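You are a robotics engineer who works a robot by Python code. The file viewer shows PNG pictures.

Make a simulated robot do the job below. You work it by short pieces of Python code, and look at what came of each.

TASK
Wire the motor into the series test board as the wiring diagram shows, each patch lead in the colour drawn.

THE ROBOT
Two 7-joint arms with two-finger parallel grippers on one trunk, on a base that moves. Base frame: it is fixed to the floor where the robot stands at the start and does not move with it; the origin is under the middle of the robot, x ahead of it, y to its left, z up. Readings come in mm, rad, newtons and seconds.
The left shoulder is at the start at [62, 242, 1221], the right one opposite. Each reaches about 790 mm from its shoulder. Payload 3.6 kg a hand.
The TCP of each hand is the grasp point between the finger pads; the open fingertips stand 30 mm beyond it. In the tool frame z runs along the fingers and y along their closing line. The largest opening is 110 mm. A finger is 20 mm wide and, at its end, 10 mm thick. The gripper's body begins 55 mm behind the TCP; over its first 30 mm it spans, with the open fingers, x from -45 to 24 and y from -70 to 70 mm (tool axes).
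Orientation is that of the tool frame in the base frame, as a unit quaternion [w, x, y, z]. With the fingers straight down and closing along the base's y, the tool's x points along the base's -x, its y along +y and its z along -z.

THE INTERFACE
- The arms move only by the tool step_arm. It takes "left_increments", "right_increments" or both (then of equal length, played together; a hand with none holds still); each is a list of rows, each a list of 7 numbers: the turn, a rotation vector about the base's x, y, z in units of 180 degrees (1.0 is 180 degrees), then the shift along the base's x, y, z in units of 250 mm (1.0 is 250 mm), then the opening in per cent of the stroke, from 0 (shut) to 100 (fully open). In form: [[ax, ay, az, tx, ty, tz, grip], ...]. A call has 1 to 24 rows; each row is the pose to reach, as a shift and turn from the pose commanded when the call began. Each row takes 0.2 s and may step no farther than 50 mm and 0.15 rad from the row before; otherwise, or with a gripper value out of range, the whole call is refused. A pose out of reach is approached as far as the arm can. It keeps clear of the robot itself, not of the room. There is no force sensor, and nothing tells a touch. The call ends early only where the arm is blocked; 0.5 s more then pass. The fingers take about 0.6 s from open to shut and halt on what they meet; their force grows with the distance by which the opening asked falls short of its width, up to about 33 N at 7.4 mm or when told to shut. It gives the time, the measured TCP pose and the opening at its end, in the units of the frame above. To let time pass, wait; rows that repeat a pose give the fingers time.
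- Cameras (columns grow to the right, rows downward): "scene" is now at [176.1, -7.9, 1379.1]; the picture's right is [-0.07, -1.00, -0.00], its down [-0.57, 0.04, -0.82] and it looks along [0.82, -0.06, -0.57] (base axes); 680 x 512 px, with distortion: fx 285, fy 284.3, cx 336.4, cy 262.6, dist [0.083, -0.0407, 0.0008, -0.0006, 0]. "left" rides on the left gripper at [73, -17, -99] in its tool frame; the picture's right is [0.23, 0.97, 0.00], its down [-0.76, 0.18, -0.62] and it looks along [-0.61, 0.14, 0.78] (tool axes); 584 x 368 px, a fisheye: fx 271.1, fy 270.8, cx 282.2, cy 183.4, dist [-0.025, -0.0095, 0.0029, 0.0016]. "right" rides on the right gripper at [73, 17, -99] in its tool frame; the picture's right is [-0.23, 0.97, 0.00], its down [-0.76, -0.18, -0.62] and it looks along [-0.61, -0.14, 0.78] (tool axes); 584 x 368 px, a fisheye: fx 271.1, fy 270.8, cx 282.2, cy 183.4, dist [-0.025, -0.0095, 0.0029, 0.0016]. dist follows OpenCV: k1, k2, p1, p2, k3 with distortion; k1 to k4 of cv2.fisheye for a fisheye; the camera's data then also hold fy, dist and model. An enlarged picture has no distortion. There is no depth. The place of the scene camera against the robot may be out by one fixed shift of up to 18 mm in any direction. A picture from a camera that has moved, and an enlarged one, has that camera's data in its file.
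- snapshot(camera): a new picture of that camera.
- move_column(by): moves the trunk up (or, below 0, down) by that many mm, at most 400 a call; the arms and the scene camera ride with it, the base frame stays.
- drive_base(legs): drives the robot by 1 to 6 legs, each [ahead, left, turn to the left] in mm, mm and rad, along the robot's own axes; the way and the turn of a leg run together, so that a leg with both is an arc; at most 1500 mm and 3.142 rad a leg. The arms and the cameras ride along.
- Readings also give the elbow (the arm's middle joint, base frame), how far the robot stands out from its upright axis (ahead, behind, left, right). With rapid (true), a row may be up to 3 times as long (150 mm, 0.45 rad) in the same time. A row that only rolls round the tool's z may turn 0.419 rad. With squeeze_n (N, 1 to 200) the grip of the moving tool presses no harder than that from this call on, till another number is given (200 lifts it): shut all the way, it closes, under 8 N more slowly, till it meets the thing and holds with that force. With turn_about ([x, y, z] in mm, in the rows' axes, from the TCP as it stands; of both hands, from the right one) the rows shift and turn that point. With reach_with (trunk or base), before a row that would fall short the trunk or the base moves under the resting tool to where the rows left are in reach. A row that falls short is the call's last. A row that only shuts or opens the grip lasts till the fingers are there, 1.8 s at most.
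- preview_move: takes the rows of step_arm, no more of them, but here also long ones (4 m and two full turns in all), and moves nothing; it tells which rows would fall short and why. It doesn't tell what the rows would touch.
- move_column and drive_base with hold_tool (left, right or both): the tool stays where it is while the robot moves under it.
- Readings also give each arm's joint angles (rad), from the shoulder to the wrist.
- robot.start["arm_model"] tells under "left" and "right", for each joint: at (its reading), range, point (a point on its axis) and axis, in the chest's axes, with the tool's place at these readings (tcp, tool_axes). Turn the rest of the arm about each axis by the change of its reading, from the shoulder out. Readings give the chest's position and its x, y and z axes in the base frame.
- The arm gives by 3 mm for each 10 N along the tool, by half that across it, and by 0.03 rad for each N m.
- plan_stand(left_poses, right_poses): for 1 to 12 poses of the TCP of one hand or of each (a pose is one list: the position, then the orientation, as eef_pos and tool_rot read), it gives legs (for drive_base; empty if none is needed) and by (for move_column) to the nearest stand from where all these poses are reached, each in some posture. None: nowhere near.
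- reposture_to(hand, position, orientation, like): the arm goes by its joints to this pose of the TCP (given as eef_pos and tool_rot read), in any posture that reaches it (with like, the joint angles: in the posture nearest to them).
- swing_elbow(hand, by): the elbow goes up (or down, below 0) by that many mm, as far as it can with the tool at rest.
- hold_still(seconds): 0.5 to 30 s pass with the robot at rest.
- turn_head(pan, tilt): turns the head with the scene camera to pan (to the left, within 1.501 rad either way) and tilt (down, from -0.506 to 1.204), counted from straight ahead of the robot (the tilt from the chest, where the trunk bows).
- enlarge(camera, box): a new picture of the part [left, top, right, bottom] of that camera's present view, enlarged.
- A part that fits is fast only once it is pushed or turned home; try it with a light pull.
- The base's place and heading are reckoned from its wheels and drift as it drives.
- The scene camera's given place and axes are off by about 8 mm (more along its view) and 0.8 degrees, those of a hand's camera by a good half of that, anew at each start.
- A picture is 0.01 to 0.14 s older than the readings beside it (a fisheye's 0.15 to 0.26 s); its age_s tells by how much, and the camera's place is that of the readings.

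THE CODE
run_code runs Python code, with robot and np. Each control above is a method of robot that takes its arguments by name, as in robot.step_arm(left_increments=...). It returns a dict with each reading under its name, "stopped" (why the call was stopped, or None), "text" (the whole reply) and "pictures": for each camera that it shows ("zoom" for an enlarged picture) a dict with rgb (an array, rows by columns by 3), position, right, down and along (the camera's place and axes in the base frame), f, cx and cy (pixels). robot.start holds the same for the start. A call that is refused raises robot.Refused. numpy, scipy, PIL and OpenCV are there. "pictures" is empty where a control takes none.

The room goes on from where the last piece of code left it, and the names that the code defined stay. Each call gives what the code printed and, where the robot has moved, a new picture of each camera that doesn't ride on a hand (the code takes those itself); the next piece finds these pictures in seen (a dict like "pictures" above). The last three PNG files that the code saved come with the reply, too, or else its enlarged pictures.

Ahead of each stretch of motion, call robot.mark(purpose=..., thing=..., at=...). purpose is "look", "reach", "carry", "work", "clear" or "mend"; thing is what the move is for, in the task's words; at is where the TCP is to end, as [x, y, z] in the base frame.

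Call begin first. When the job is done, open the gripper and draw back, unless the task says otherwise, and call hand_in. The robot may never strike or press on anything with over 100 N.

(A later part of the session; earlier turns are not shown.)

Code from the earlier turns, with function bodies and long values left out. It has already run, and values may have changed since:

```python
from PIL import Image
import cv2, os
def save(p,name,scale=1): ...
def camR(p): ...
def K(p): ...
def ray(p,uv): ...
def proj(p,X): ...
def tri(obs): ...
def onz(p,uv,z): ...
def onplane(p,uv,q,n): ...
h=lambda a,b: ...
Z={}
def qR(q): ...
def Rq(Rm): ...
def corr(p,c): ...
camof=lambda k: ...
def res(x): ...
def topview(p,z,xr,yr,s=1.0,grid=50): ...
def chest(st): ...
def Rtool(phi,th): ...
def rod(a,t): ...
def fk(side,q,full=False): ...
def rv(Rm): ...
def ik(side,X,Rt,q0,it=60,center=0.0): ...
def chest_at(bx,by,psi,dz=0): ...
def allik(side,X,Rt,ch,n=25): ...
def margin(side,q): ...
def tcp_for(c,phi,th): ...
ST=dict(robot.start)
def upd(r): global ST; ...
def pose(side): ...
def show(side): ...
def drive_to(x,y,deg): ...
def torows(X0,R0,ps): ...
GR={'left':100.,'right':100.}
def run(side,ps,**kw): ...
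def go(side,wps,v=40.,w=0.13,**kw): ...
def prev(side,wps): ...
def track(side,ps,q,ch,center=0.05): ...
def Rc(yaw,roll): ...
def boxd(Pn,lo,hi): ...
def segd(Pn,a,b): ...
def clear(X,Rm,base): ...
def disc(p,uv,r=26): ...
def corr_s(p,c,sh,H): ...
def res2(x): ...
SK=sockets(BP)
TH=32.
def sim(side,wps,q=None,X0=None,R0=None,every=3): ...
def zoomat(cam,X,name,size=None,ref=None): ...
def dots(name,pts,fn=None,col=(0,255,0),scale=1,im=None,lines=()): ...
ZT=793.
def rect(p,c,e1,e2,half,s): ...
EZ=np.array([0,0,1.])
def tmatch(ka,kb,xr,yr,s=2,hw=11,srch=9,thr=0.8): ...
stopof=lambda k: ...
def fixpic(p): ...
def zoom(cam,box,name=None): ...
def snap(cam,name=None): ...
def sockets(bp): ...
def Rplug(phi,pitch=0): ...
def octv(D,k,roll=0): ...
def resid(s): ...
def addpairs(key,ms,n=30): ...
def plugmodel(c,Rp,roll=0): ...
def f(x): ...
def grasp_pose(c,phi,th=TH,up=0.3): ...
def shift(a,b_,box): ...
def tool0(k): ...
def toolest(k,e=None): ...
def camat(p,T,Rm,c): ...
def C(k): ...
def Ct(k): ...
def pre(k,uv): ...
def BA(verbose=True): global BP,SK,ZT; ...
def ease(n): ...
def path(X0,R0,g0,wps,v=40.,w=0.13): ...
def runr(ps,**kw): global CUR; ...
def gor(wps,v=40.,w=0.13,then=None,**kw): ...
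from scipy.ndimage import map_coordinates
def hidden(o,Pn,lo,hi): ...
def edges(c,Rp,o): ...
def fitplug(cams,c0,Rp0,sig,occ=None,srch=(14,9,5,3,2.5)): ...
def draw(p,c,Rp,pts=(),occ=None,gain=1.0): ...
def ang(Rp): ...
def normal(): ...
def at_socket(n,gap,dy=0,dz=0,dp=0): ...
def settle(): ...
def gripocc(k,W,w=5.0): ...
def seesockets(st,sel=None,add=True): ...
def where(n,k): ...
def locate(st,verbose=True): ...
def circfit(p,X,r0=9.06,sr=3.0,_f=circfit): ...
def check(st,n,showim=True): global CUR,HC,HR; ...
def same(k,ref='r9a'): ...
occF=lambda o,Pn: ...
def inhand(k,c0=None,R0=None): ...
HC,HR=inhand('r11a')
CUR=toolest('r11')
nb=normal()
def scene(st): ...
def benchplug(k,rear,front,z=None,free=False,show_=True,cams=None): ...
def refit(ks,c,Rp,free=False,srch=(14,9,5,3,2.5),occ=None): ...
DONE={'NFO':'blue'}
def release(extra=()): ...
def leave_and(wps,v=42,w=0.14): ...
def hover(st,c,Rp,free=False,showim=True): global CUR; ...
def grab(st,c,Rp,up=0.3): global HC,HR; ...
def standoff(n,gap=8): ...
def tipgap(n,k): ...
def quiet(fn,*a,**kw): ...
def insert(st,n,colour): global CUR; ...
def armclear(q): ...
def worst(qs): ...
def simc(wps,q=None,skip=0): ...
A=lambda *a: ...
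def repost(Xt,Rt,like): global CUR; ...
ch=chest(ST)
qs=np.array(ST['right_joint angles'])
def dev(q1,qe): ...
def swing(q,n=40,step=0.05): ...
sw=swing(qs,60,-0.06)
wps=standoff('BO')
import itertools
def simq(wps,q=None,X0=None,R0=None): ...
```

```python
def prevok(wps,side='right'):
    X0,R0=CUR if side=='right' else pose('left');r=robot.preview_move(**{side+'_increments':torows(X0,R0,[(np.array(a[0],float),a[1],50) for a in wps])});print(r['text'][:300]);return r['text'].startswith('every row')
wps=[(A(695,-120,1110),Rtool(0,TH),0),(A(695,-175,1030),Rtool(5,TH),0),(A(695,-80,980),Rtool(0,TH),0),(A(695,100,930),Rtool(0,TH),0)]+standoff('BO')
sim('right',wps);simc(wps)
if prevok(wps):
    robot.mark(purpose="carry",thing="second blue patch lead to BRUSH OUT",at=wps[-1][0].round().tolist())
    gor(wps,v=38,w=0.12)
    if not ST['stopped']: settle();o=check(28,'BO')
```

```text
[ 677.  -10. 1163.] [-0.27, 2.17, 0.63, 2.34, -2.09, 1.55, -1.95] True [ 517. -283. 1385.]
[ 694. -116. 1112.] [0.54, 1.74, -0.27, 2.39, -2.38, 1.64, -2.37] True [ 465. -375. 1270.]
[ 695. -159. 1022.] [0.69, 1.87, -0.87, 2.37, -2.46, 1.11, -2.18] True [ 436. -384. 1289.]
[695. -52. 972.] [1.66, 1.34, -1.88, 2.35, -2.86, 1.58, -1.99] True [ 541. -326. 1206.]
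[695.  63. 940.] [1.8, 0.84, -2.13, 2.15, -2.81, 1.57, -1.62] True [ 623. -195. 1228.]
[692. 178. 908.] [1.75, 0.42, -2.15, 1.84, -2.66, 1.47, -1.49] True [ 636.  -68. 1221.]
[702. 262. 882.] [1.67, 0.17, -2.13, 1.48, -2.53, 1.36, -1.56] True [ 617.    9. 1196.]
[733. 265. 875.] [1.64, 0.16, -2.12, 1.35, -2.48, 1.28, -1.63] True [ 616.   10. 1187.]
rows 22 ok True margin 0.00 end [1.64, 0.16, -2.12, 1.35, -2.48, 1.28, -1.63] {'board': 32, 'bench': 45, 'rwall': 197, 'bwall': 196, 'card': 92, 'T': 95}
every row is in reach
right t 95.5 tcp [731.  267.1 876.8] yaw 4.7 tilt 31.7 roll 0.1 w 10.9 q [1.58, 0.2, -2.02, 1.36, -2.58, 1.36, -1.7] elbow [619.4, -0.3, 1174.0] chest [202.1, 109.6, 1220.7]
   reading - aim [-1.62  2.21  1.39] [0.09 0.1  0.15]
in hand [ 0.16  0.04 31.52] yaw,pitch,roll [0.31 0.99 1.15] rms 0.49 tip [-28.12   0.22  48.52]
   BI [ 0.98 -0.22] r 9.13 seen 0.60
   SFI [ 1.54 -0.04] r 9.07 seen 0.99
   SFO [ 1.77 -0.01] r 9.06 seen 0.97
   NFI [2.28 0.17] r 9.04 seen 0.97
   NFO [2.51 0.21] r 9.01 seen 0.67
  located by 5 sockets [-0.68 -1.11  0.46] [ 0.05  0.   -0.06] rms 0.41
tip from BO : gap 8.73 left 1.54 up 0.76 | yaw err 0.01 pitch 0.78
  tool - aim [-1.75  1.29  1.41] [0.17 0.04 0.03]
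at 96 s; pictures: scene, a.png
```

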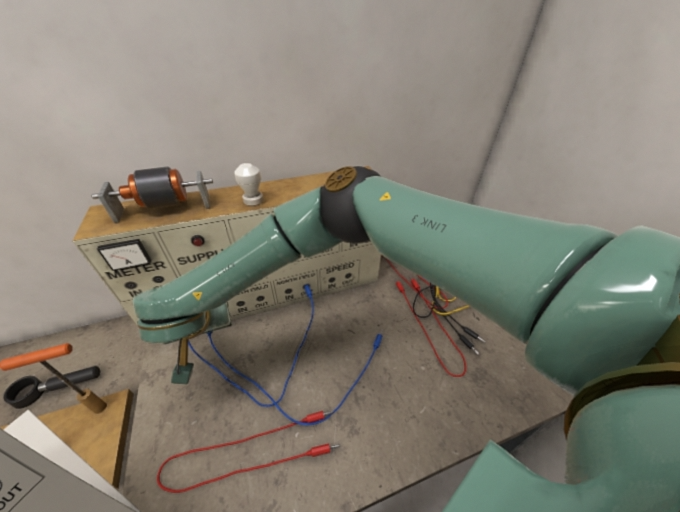

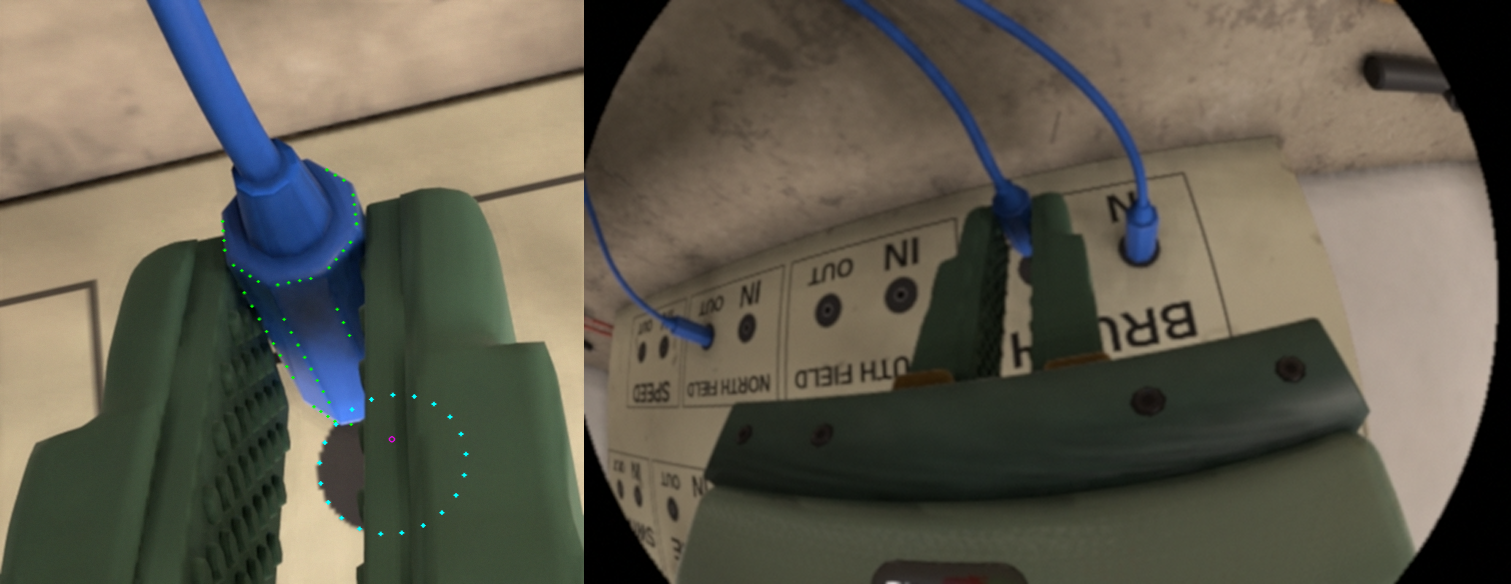

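```python
ok=insert(28,'BO','blue')
scene(31);g=onz(C('s31'),(378,341),ZT+6);zoomat('scene',g,'s31a',ref=Z['s31']);save(Z['s31a'],'b.png')
```

```text
tip from BO : gap -5.91 left 0.32 up 0.60 | yaw err 0.04 pitch 0.37
  tool - aim [-1.25  0.02  0.39] [0.36 0.01 0.04]
tip from BO : gap -18.29 left 0.22 up 0.45 | yaw err -0.04 pitch -0.00
  tool - aim [-3.43 -0.02  0.45] [-0.06  0.36 -0.03]
  located by 5 sockets [-0.49 -0.44  0.2 ] [-0.01  0.    0.03] rms 0.25
tip from BO : gap -18.32 left 0.22 up 0.46 | yaw err 0.04 pitch 0.18
  tool - aim [0.67 0.23 0.31] [0.   0.13 0.05]
HOME t 100.3 None
at 100 s; pictures: scene, a.png, b.png
```

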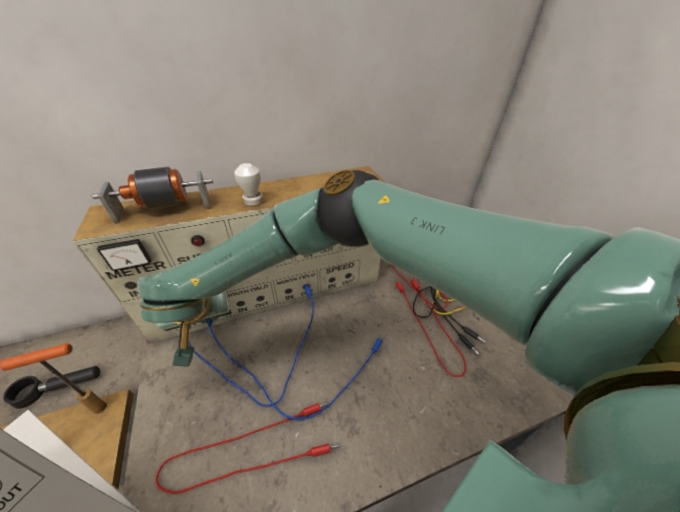

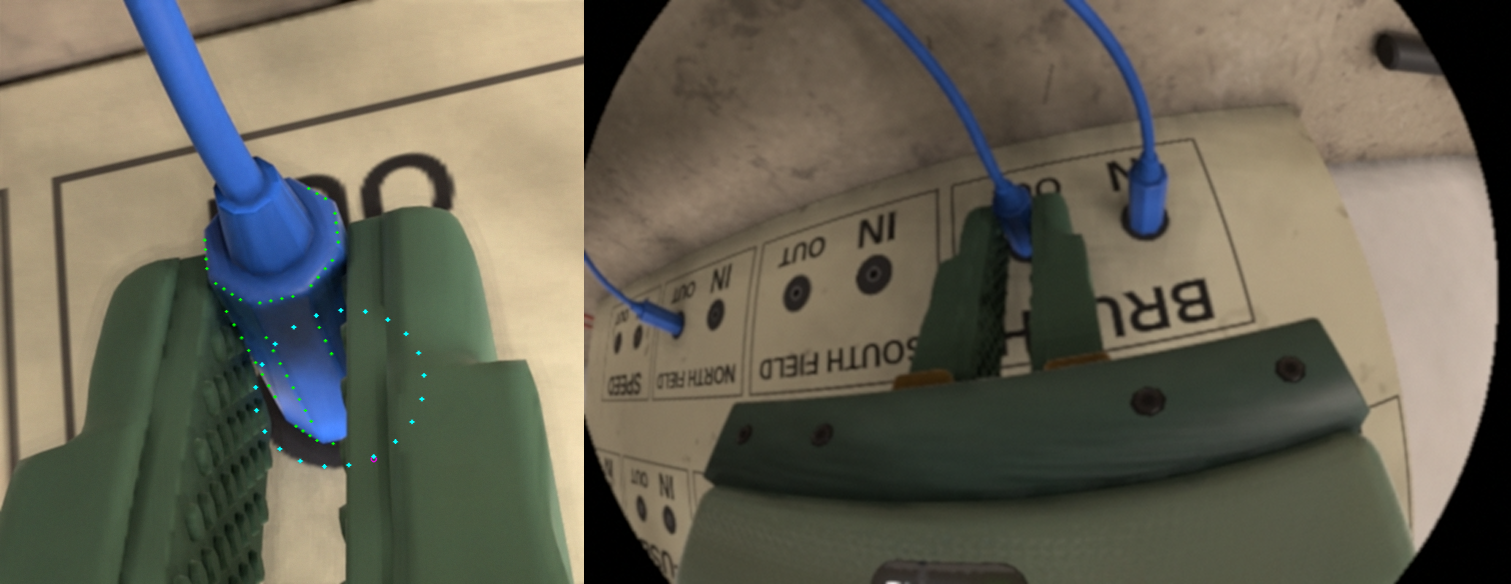

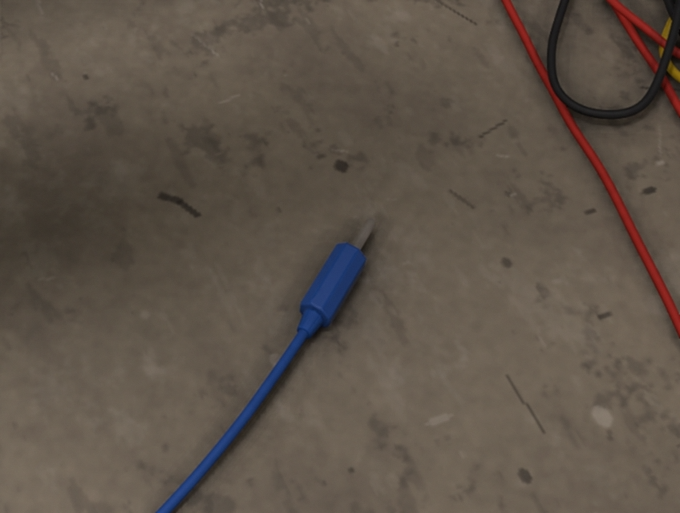

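```python
def approach(c,Rp,via=(),thing="patch lead",hov=14):
    Xg_,Rg_=grasp_pose(c,ang(Rp)[0]);u=Rplug(ang(Rp)[0])[:,0]
    wps=list(via)+[(Xg_+[0,0,50]-8*u,Rg_,25),(Xg_+[0,0,hov],Rg_,25,18)]
    X,Rm=CUR;full=[(X-40*Rm[:,2],Rm,25)]+wps;simc(full,skip=2)
    if not prevok(full): return False
    robot.mark(purpose="reach",thing=thing,at=Xg_.round().tolist())
    leave_and(wps);settle();return not ST['stopped']
cB,RB=benchplug('s31a',(316,314),(351,253))
if approach(cB,RB,via=[(A(660,150,925),Rtool(-15,TH),25)],thing="second blue patch lead, other plug"): cB,RB=hover(32,cB,RB)
```

```text
plug [636.42 -70.16 805.55] above bench 6.00 yaw,pitch,roll [-46.98   0.     1.61] rms 0.39
rows 14 ok True margin 0.04 end [1.71, 0.8, -2.44, 2.17, -2.82, 1.71, -0.77] {'board': 61, 'bench': 14, 'rwall': 373, 'bwall': 225, 'card': 114, 'T': 138}
every row is in reach
right t 103.9 tcp [625.2 -58.1 846.7] yaw -47.0 tilt 32.1 roll 0.0 w 26.6 q [1.65, 0.84, -2.36, 2.16, -2.87, 1.77, -0.83] elbow [619.7, -197.9, 1188.2] chest [202.1, 109.0, 1222.9]
   reading - aim [-0.37  0.44  1.41] [-0.08 -0.13  0.  ]
  tool - aim [0.39 0.98 1.05] [-0.06 -0.14  0.12]
plug [636.08 -68.7  806.3 ] above bench 6.74 yaw,pitch,roll [-48.    -1.13   2.18] rms 0.49 moved [-0.33  1.46  0.74]
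at 104 s; pictures: scene, a.png
```

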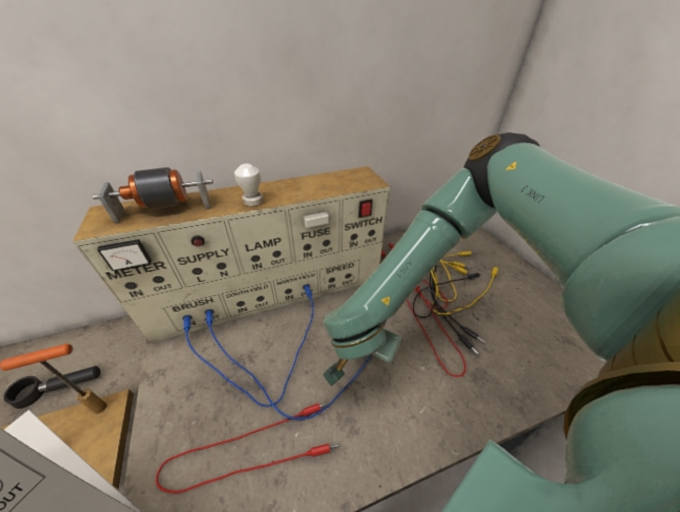

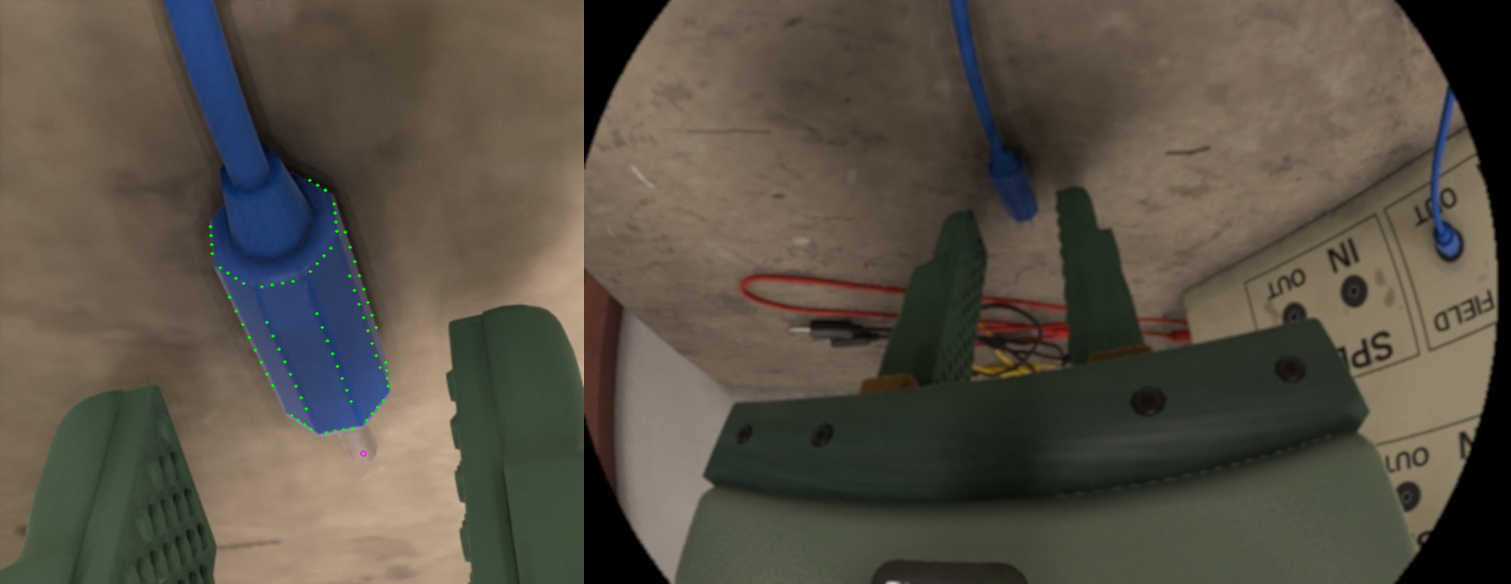

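```python
def carry(n,st,via=(),thing="patch lead",v=40):
    X,Rm=CUR;wps=[(X+[0,0,35],Rm,0,22)]+list(via)+standoff(n);simc(wps,skip=2)
    if not prevok(wps): return False
    robot.mark(purpose="carry",thing=thing,at=wps[-1][0].round().tolist())
    gor(wps,v=v,w=0.14)
    if ST['stopped']: return False
    settle();_,t=quiet(check,st,n);L=t.splitlines();print('\n'.join([L[0]]+L[-3:]));return True
if grab(33,cB,RB,up=0.1): carry('SFI',34,via=[(A(665,70,915),Rtool(-15,TH),0)],thing="second blue patch lead to SOUTH FIELD IN")
```

```text
right t 105.8 tcp [626.1 -57.8 830.5] yaw -47.8 tilt 32.1 roll 0.1 w 10.9 q [1.61, 0.82, -2.35, 2.12, -2.87, 1.75, -0.81] elbow [622.6, -192.9, 1180.3] chest [202.0, 109.1, 1222.9]
   reading - aim [ 0.65 -0.92 -1.34] [-0.   -0.15  0.24]
in hand [ 0.29  0.03 29.71] yaw,pitch,roll [ 0.35 -0.19  1.27] rms 0.56 tip [-27.64   0.23  47.29]
rows 14 ok True margin 0.04 end [1.7, 0.34, -2.21, 1.57, -2.56, 1.24, -1.52] {'board': 32, 'bench': 44, 'rwall': 388, 'bwall': 196, 'card': 126, 'T': 161}
every row is in reach
right t 108.9 tcp [739.2 198.5 874.8] yaw 4.3 tilt 32.1 roll -0.0 w 10.9 q [1.68, 0.36, -2.17, 1.57, -2.59, 1.27, -1.56] elbow [630.1, -49.8, 1199.5] chest [202.1, 109.2, 1222.9]
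   reading - aim [ 1.02 -0.53 -0.12] [-0.05  0.1  -0.22]
in hand [ 0.13  0.03 29.68] yaw,pitch,roll [0.35 0.2  0.73] rms 0.36 tip [-27.92   0.23  47.08]
  located by 5 sockets [-0.49 -0.38  1.29] [ 0.02 -0.01  0.03] rms 0.39
tip from SFI : gap 7.47 left -1.16 up -0.20 | yaw err -0.16 pitch 0.25
  tool - aim [ 0.55 -0.97 -0.42] [-0.03  0.13 -0.16]
at 109 s; pictures: scene, a.png
```

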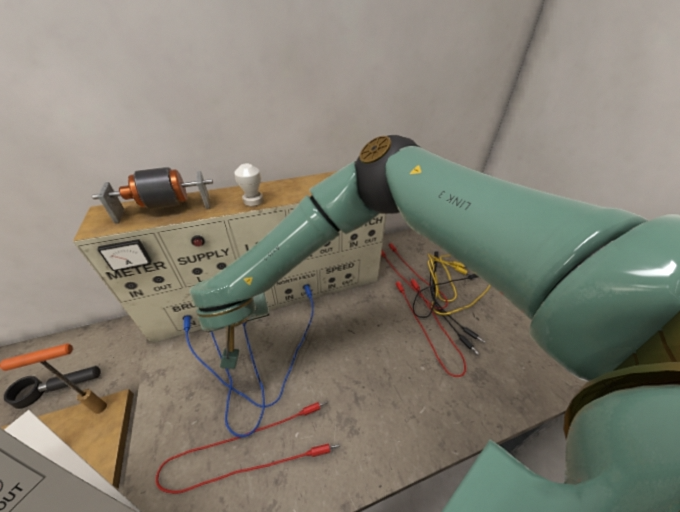

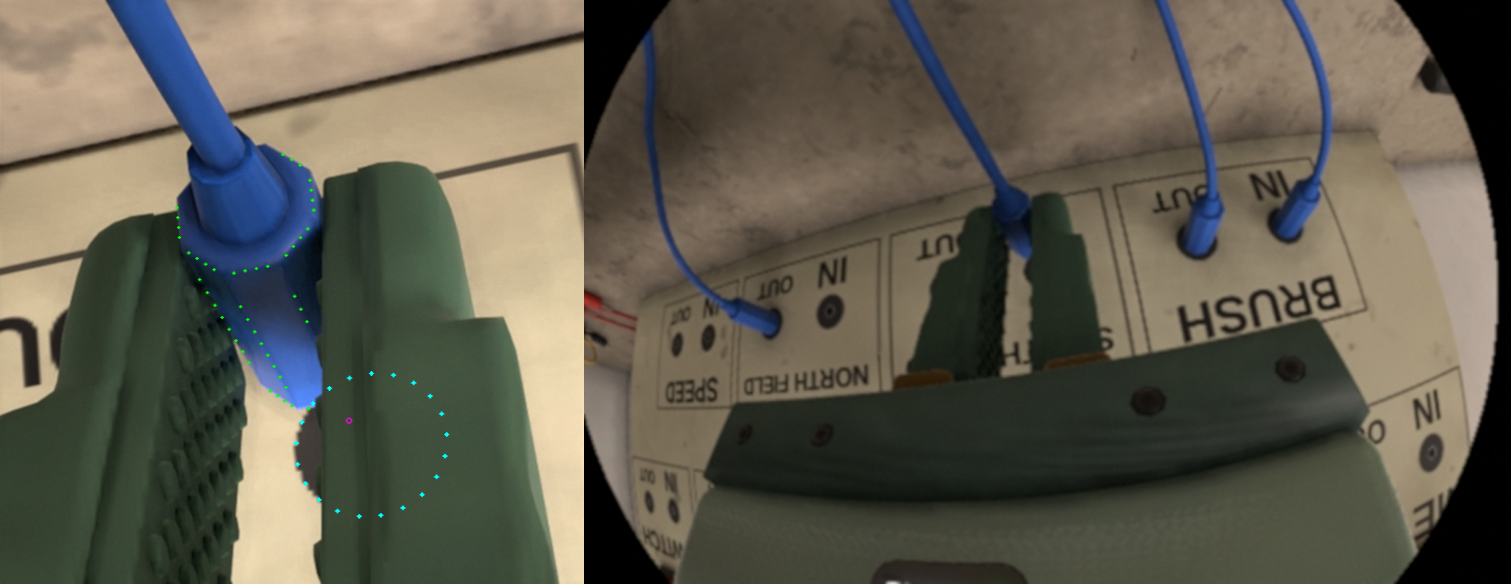

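```python
ok=insert(34,'SFI','blue')
scene(37);zoom('scene',[395,240,508,325],'s37a');zoom('scene',[405,275,500,360],'s37b')
os.remove('a.png');save(Z['s37a'],'b.png',1.8);save(Z['s37b'],'c.png',1.5)
```

```text
tip from SFI : gap -5.47 left 0.36 up 0.40 | yaw err 0.38 pitch 0.40
  tool - aim [-1.68 -0.07  0.13] [-0.07 -0.09  0.39]
tip from SFI : gap -17.32 left 0.31 up 0.47 | yaw err 0.33 pitch 0.13
  tool - aim [-4.37 -0.3   0.28] [-0.13  0.1   0.35]
  located by 6 sockets [-0.54  0.94 -0.1 ] [-0.02  0.   -0.07] rms 0.33
tip from SFI : gap -17.39 left 0.29 up 0.57 | yaw err 0.34 pitch 0.70
  tool - aim [ 0.55  0.05 -0.04] [ 0.01 -0.41  0.37]
HOME t 113.4 None
at 113 s; pictures: scene, b.png, c.png
```

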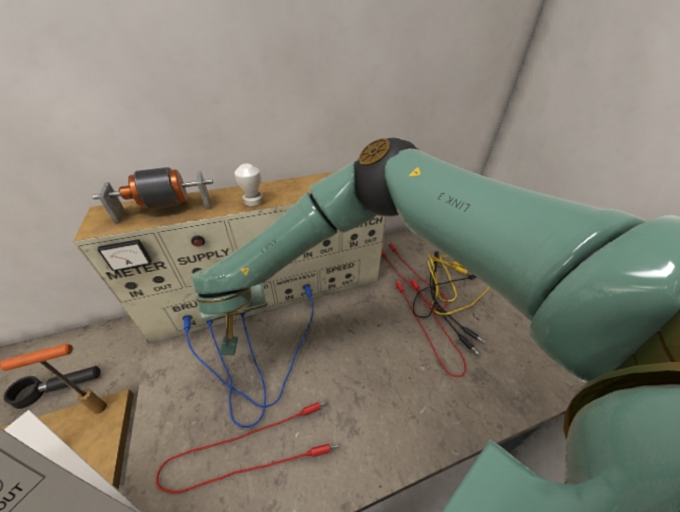

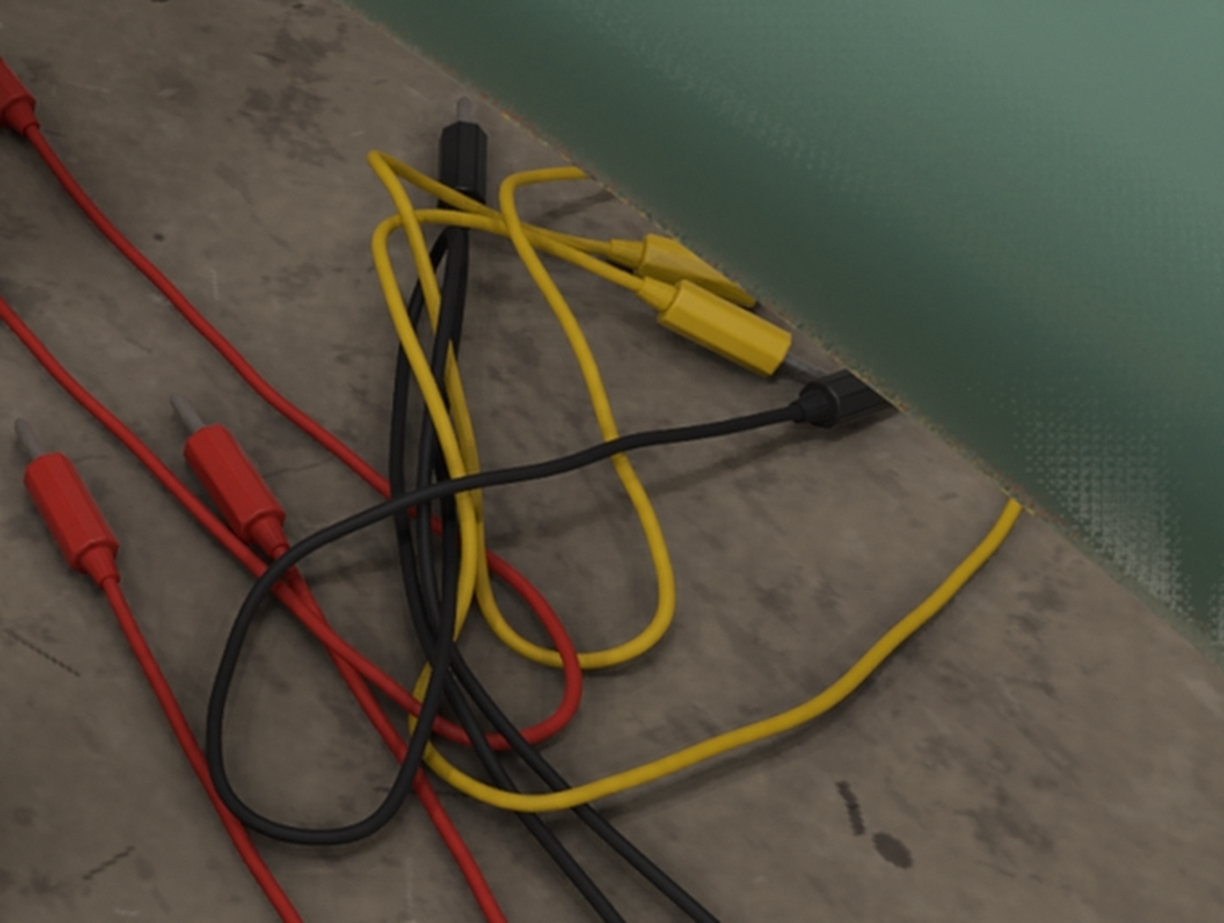

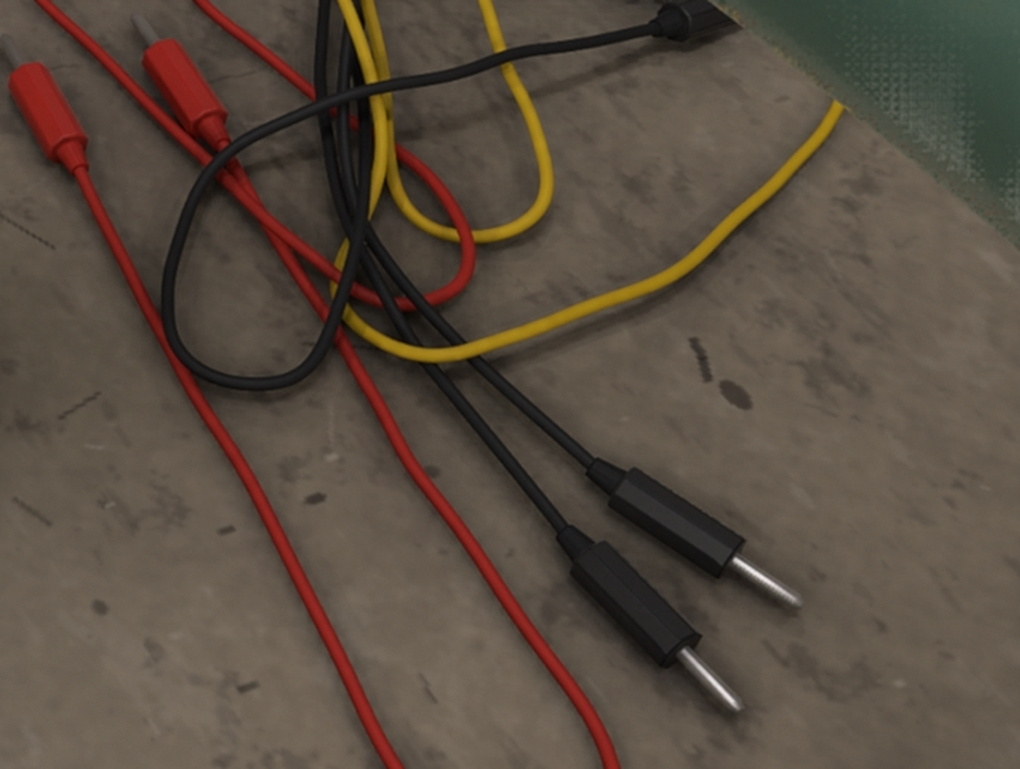

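```python
def seat(k,n):
    """how far the plug's upper front edge stands from the panel, from the width of the disc's rim seen above it"""
    p=Ct(k+'a');T,Rm=toolest(k);St=Rm.T@(SK[n]-T);up=Rm.T@EZ;nt=Rm.T@normal();lf=np.cross(up,nt)
    im=cv2.GaussianBlur(p['rgb'].astype(np.float32),(0,0),0.8);rr=np.arange(2,13,0.05);out=[]
    uv=proj(p,St+rr[:,None]*up-1.6*lf);v=np.stack([map_coordinates(im[...,i],[uv[:,1],uv[:,0]],order=1) for i in range(3)],1)
    g=np.linalg.norm(v[4:]-v[:-4],axis=1);r=rr[2:-2];a=r[np.argmax(g*(r<7.6))];b_=r[np.argmax(g*(r>7.9))]
    return a,b_,b_-a
for k,n in[('r14','NFO'),('r19','BI'),('r21','BI'),('r31','BO'),('r36','SFI'),('r37','SFI')]: print(k,np.round(seat(k,n),2))
Image.fromarray(cv2.resize(np.hstack([(255*(same(k)[330:480,230:370]/255.)**.7).astype(np.uint8) for k in('r14a','r19a','r21a','r31a','r37a')]),None,fx=2,fy=2,interpolation=cv2.INTER_CUBIC)).save('a.png')
```

```text
r14 [ 5.9 11.8  5.9]
r19 [ 5.4  11.75  6.35]
r21 [5.95 9.05 3.1 ]
r31 [6.1 9.1 3. ]
r36 [5.7 9.  3.3]
r37 [5.65 9.05 3.4 ]
at 113 s; pictures: a.png
```

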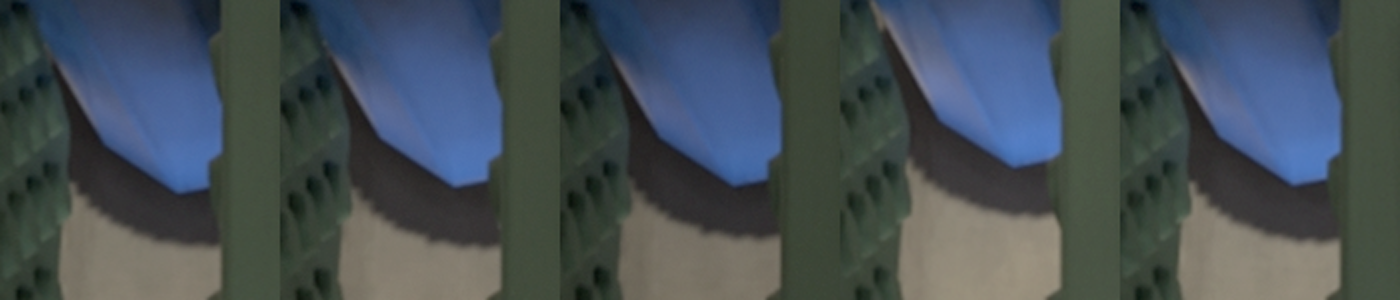

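```python
X,Rm=CUR
robot.mark(purpose="work",thing="blue plug into SOUTH FIELD IN",at=X.round().tolist())
quiet(runr,[(X+d*nb,Rm,0) for d in(4,7,7.5)]);settle()
_,t=quiet(check,38,'SFI',False);print('\n'.join(t.splitlines()[-2:]));print(seat('r38','SFI'))
X,Rm=CUR;quiet(runr,[(X-d*nb,Rm,0) for d in(4,6.8,7.0)])
Image.fromarray(cv2.resize(np.hstack([(255*(same(k)[330:480,230:370]/255.)**.7).astype(np.uint8) for k in('r37a','r38a')]),None,fx=2,fy=2,interpolation=cv2.INTER_CUBIC)).save('a.png')
```

```text
tip from SFI : gap -17.92 left 0.31 up 0.49 | yaw err 0.41 pitch 0.03
  tool - aim [-6.05 -0.51  0.37] [-0.13  0.18  0.44]
(np.float64(5.999999999999986), np.float64(9.049999999999976), np.float64(3.04999999999999))
at 115 s; pictures: scene, a.png
```

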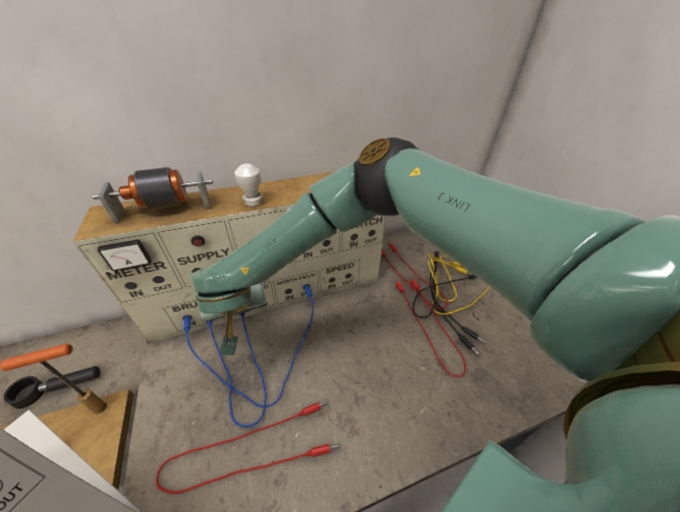

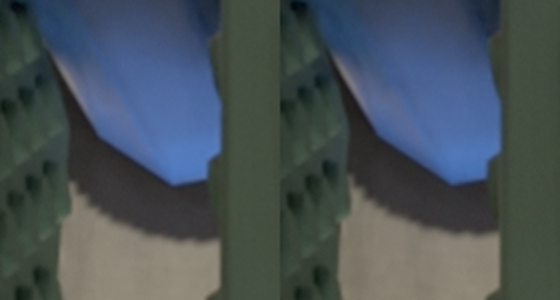

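```python
def insert(st,n,colour):
    """from the measured standoff (stop st): enter, check, push home, light pull, check"""
    global CUR
    CUR=toolest('r%d'%st);nb=normal();X1,RI=at_socket(n,2.5,dz=0.2);X0=CUR[0]
    robot.mark(purpose="work",thing="%s plug into its socket"%colour,at=(X1+20.5*nb).round().tolist())
    off=(X0-X1)-((X0-X1)@nb)*nb;g0=2.5-(X0-X1)@nb
    ps=[(X1-(g0-2.5)*0.55*nb+0.15*off,RI,0),(X1,RI,0)]+[(X1+d*nb,RI,0) for d in(2.0,4.5,7.5,9.2,9.5)]
    quiet(runr,ps)
    _,t=quiet(check,st+1,n);print(t.splitlines()[-2]);g=tipgap(n,'r%d'%(st+1))
    if g>-3.8: print('NOT ENTERED',t);return False
    X,Rm=CUR
    quiet(runr,[(X+d*nb,Rm,0) for d in(5,10,14.5,16.8,17.2)]);settle()
    _,t=quiet(check,st+2,n);print(t.splitlines()[-2]);g=tipgap(n,'r%d'%(st+2));lag=(CUR[0]-toolest('r%d'%(st+2))[0])@nb
    print('  pressed by %.1f, seat %.2f'%(lag,seat('r%d'%(st+2),n)[0]))
    if g>-17.2: print('NOT HOME under the push');return False
    X,Rm=CUR;back=lag+0.9
    quiet(runr,[(X-d*nb,Rm,0) for d in(back*0.7,back,back)])
    _,t=quiet(check,st+3,n);print('\n'.join(t.splitlines()[-2:]));g2=tipgap(n,'r%d'%(st+3));print('  seat %.2f'%seat('r%d'%(st+3),n)[0])
    ok=g2<g+0.45
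    if ok: DONE[n]=colour
    print('HOME' if ok else 'SLID OUT','t',ST['t'],ST['stopped']);return ok
print(onz(C('s27a'),(378,281),ZT+6),onz(C('s27a'),(410,271),ZT+6))
X,Rm=CUR;wps=[(A(700,60,950),Rtool(-20,TH),25),(A(715,-170,960),Rtool(-60,TH),25)]
full=[(X-40*Rm[:,2],Rm,25)]+wps;simc(full,skip=2)
if prevok(full):
    robot.mark(purpose="reach",thing="black patch lead",at=[745,-335,832])
    leave_and(wps);settle()
    snap('right','r39');scene(39);zoom('right',[150,20,420,260],'r39a');save(Z['r39a'],'a.png',2)
```

```text
[ 768.32 -388.69  805.55] [ 771.59 -420.38  805.55]
rows 13 ok True margin 0.13 end [2.0, 1.31, -2.28, 2.08, -2.73, 1.9, -1.4] {'board': 44, 'bench': 93, 'rwall': 251, 'bwall': 208, 'card': 173, 'T': 207}
every row is in reach
right t 118.7 tcp [ 716.8 -170.   961.3] yaw -59.7 tilt 31.9 roll -0.1 w 26.4 q [2.07, 1.3, -2.35, 2.08, -2.71, 1.87, -1.39] elbow [548.9, -320.5, 1237.7] chest [202.7, 110.4, 1220.4]
   reading - aim [1.8 0.  1.3] [0.07 0.11 0.35]
at 119 s; pictures: scene, a.png
```

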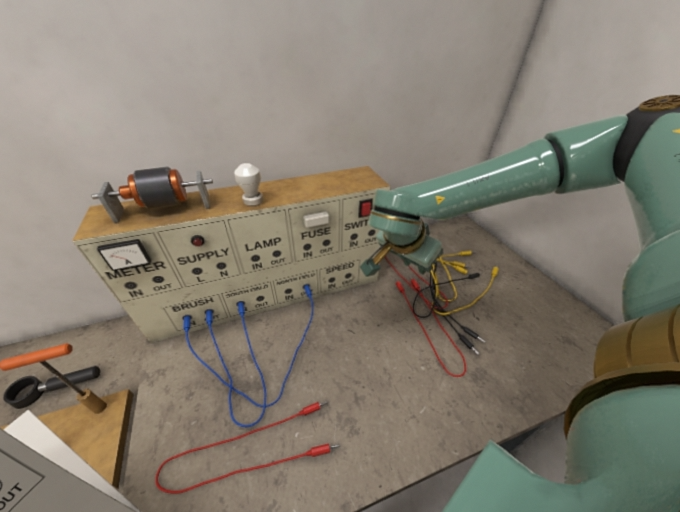

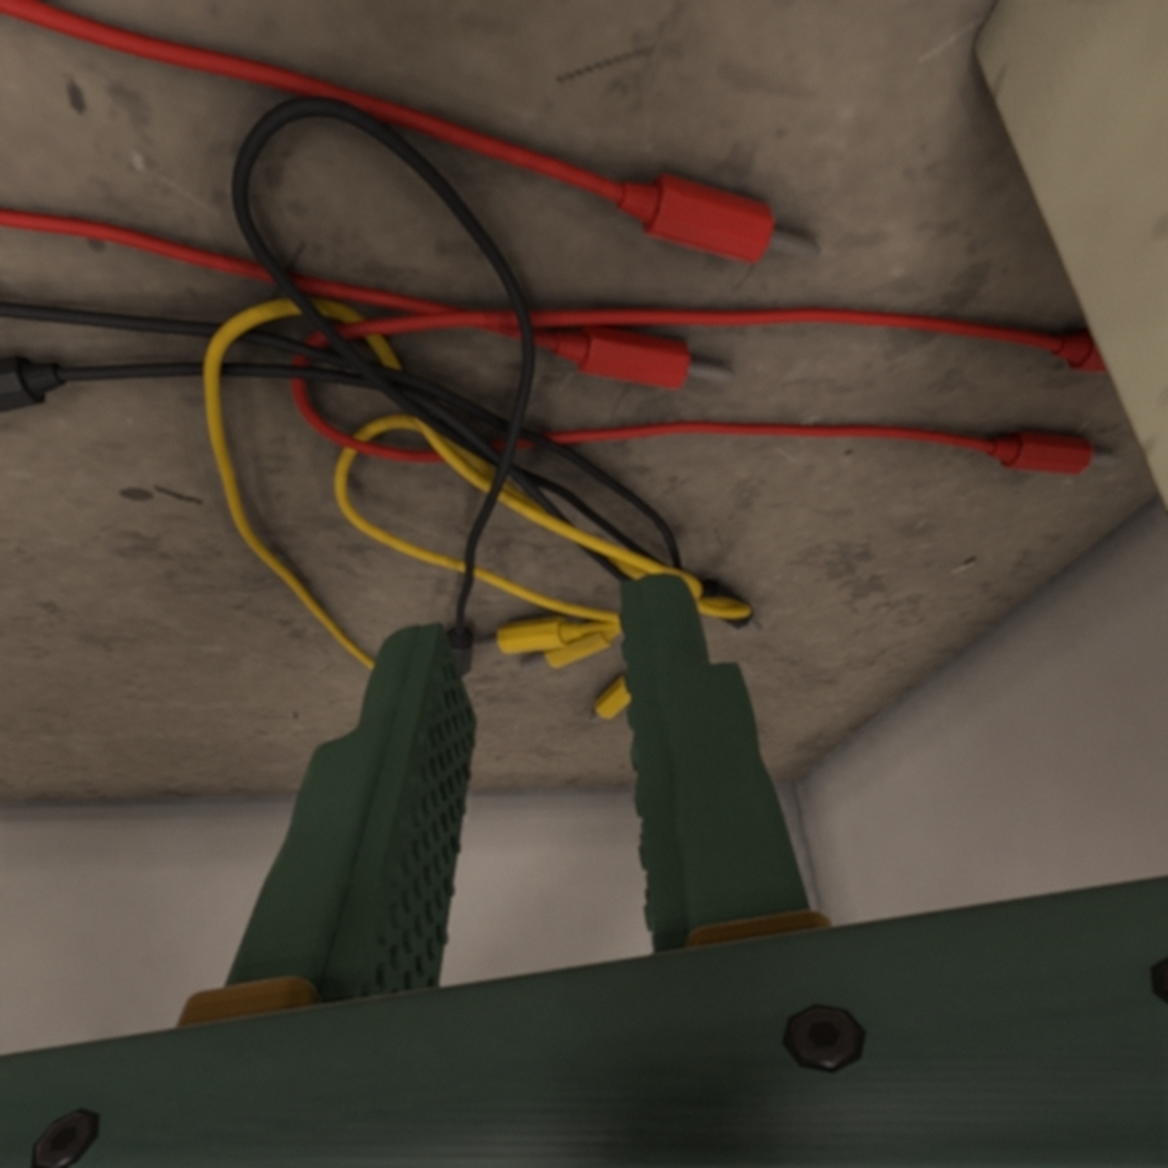

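```python
zoom('scene',[420,235,510,303],'s39a');zoom('right',[235,105,333,203],'r39b')
Image.fromarray(np.hstack([cv2.resize((255*(Z['s39a']['rgb']/255.)**.8).astype(np.uint8),(1020,770),interpolation=cv2.INTER_CUBIC),cv2.resize((255*(Z['r39b']['rgb']/255.)**.8).astype(np.uint8),(770,770),interpolation=cv2.INTER_CUBIC)])).save('a.png');print(Z['s39a']['rgb'].shape)
```

```text
(513, 680, 3)
at 119 s; pictures: a.png
```

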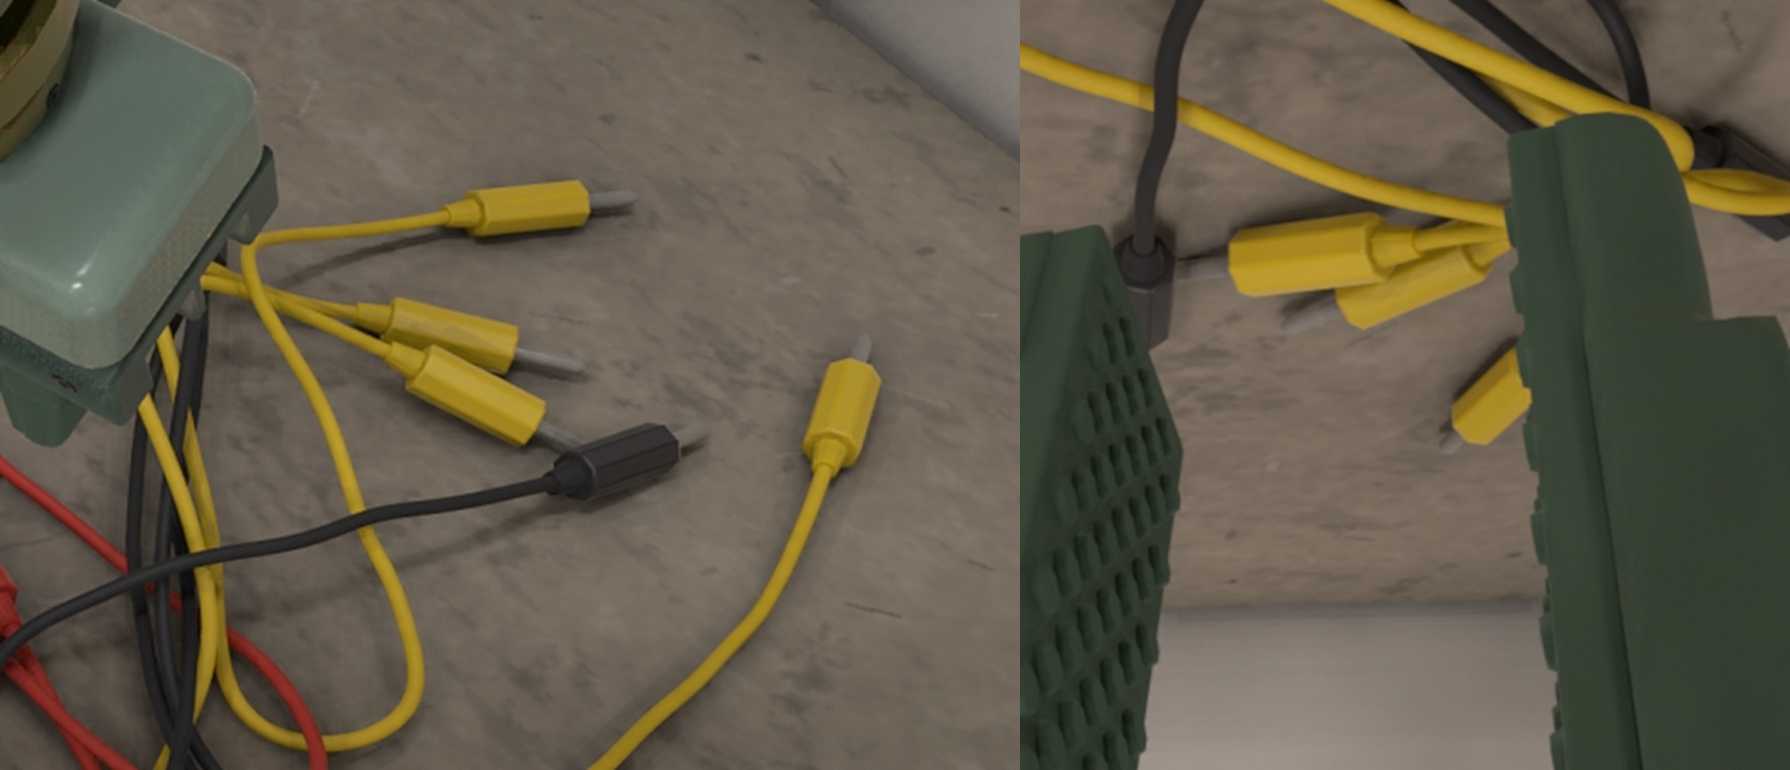

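```python
def guess(k,rear,front,zr=6,zf=6):
    a=onz(C(k),rear,ZT+zr);b_=onz(C(k),front,ZT+zf);d=b_-a
    return (a+b_)/2,Rplug(np.degrees(np.arctan2(d[1],d[0])),np.degrees(np.arctan2(d[2],np.hypot(*d[:2]))))
f15=lambda u,v:(u/1.5,v/1.5)
def occ_at(k):
    T,Rm=toolest(k);w=ST['right_width']/2
    def occ(o,Pn):
        ot=Rm.T@(o-T);Pt=(Pn-T)@Rm;return hidden(ot,Pt,[-10.5,w-.5,-55],[10.5,w+14,30.5])|hidden(ot,Pt,[-10.5,-w-14,-55],[10.5,-w+.5,30.5])
    return occ
FT={}
for n,(a,b_) in dict(k3=((574,476),(662,446)),y2=((421,367),(535,423)),y3=((390,317),(510,349)),y4=((472,213),(584,204)),y1=((828,445),(858,380))).items():
    print(n,end=' ');c,Rp=guess('s39a',f15(*a),f15(*b_),10 if n!='y1' else 6,6)
    FT[n]=refit(['s39a']+(['r39b'] if n in('k3','y2') else []),c,Rp,True,(6,4,3,2),occ_at('r39'))
p=dict(C('s39a'))
for n in FT: p['rgb']=draw(p,*FT[n])
q=dict(C('r39b'))
for n in FT: q['rgb']=draw(q,*FT[n])
Image.fromarray(np.hstack([p['rgb'],q['rgb'][:513]])).save('a.png')
c,Rp=FT['k3'];c2,R2=FT['y2'];print('yellow pin in black plug axes',[Rp.T@(c2+t*R2[:,0]-c) for t in(15,24,33)])
```

```text
k3 plug [ 768.66 -400.29  807.9 ] above bench 8.34 yaw,pitch,roll [-77.24  -7.36   9.81] rms 0.46
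y2 plug [ 796.46 -379.29  809.99] above bench 10.43 yaw,pitch,roll [-132.39  -14.03   -8.02] rms 0.34
y3 plug [ 820.21 -388.08  807.47] above bench 7.92 yaw,pitch,roll [-123.37   -3.32    2.43] rms 0.37
y4 plug [ 858.27 -436.06  807.86] above bench 8.30 yaw,pitch,roll [-87.93  -8.22   0.53] rms 0.20
y1 plug [ 770.79 -466.51  805.17] above bench 5.62 yaw,pitch,roll [-46.93   1.02   0.18] rms 0.27
yellow pin in black plug axes [array([-5.78, 19.11, -5.67]), array([-0.55, 11.79, -5.94]), array([ 4.67,  4.47, -6.22])]
at 119 s; pictures: a.png
```

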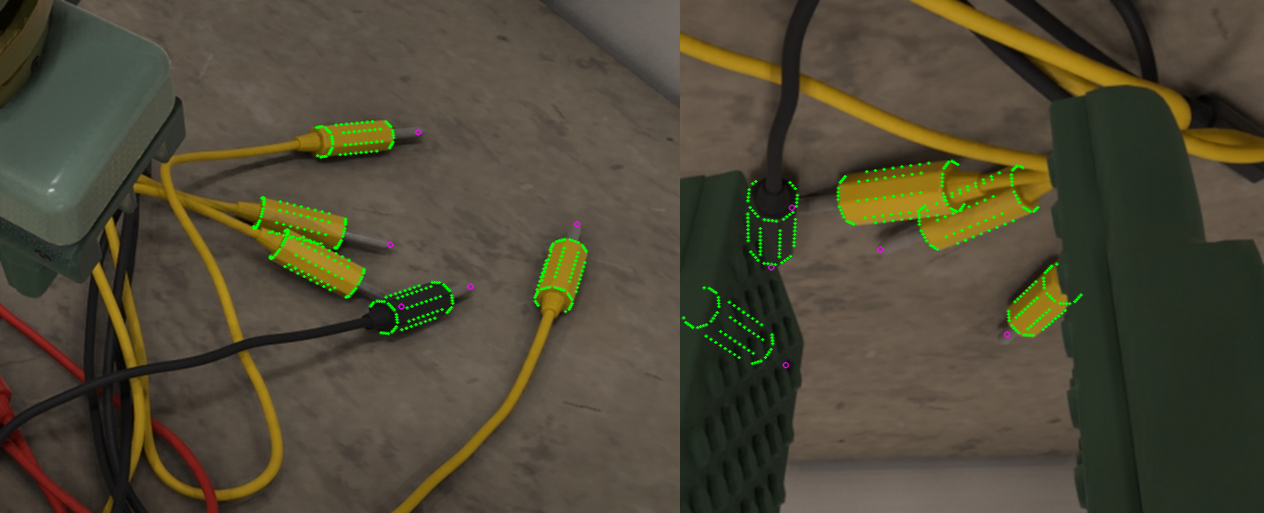

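```python
def gpose(c,Rp,up=0.3,side=0.):
    yw,pt,_=ang(Rp);pt=pt if abs(pt)>2 else 0;Rt=Rtool(yw,TH+pt);return np.array(c,float)-30*Rt[:,2]+[0,0,up]+side*Rt[:,1],Rt
def grab(st,c,Rp,up=0.3,side=0.,g=None):
    global HC,HR
    Xg_,Rg_=gpose(c,Rp,up,side);g=GR['right'] if g is None else g
    gor([((Xg_+CUR[0])/2*[0,0,1]+Xg_*[1,1,0],Rg_,g),(Xg_,Rg_,g)],v=7,then=0)
    k='r%d'%st;snap('right',k);zoomat('right',c,k+'a',ref=Z[k]);HC,HR=inhand(k+'a')
    Image.fromarray(draw(Ct(k+'a'),HC,HR,occ=occF,gain=1.8)).save('g.png')
    return 9.5<ST['right_width']<12.5
def goto_hover(c,Rp,via=(),thing="patch lead",hov=14,g=25,leave=False,hi=50):
    Xg_,Rg_=gpose(c,Rp);u=Rplug(ang(Rp)[0])[:,0]
    wps=list(via)+[(Xg_+[0,0,hi]-8*u,Rg_,g),(Xg_+[0,0,hov],Rg_,g,18)]
    X,Rm=CUR;full=([(X-40*Rm[:,2],Rm,25)] if leave else [])+wps;simc(full,skip=2)
    if not prevok(full): return False
    robot.mark(purpose="reach",thing=thing,at=Xg_.round().tolist())
    leave_and(wps) if leave else gor(wps,v=40,w=0.14)
    settle();return not ST['stopped']
cB,RB=FT['k3']
if goto_hover(cB,RB,via=[(A(755,-300,930),Rtool(-72,27),20)],thing="black patch lead",hov=18,g=18): cB,RB=hover(40,cB,RB,free=True)
```

```text
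rows 10 ok True margin 0.15 end [1.51, 1.44, -2.04, 1.31, -2.25, 1.2, -1.56] {'board': 56, 'bench': 22, 'rwall': 193, 'bwall': 181, 'card': 486, 'T': 548}
every row is in reach
right t 121.8 tcp [ 765.1 -388.4  853.2] yaw -77.0 tilt 24.7 roll -0.1 w 19.3 q [1.66, 1.43, -2.22, 1.32, -2.22, 1.18, -1.54] elbow [518.1, -346.7, 1196.4] chest [203.2, 109.8, 1219.5]
   reading - aim [-0.8  -0.31 -0.27] [-0.1   0.09  0.27]
  tool - aim [-0.99  0.59 -0.4 ] [-0.08  0.08  0.24]
plug [ 768.31 -401.23  807.61] above bench 8.06 yaw,pitch,roll [-77.82  -7.86  15.22] rms 0.68 moved [-0.35 -0.94 -0.29]
at 122 s; pictures: scene, a.png
```

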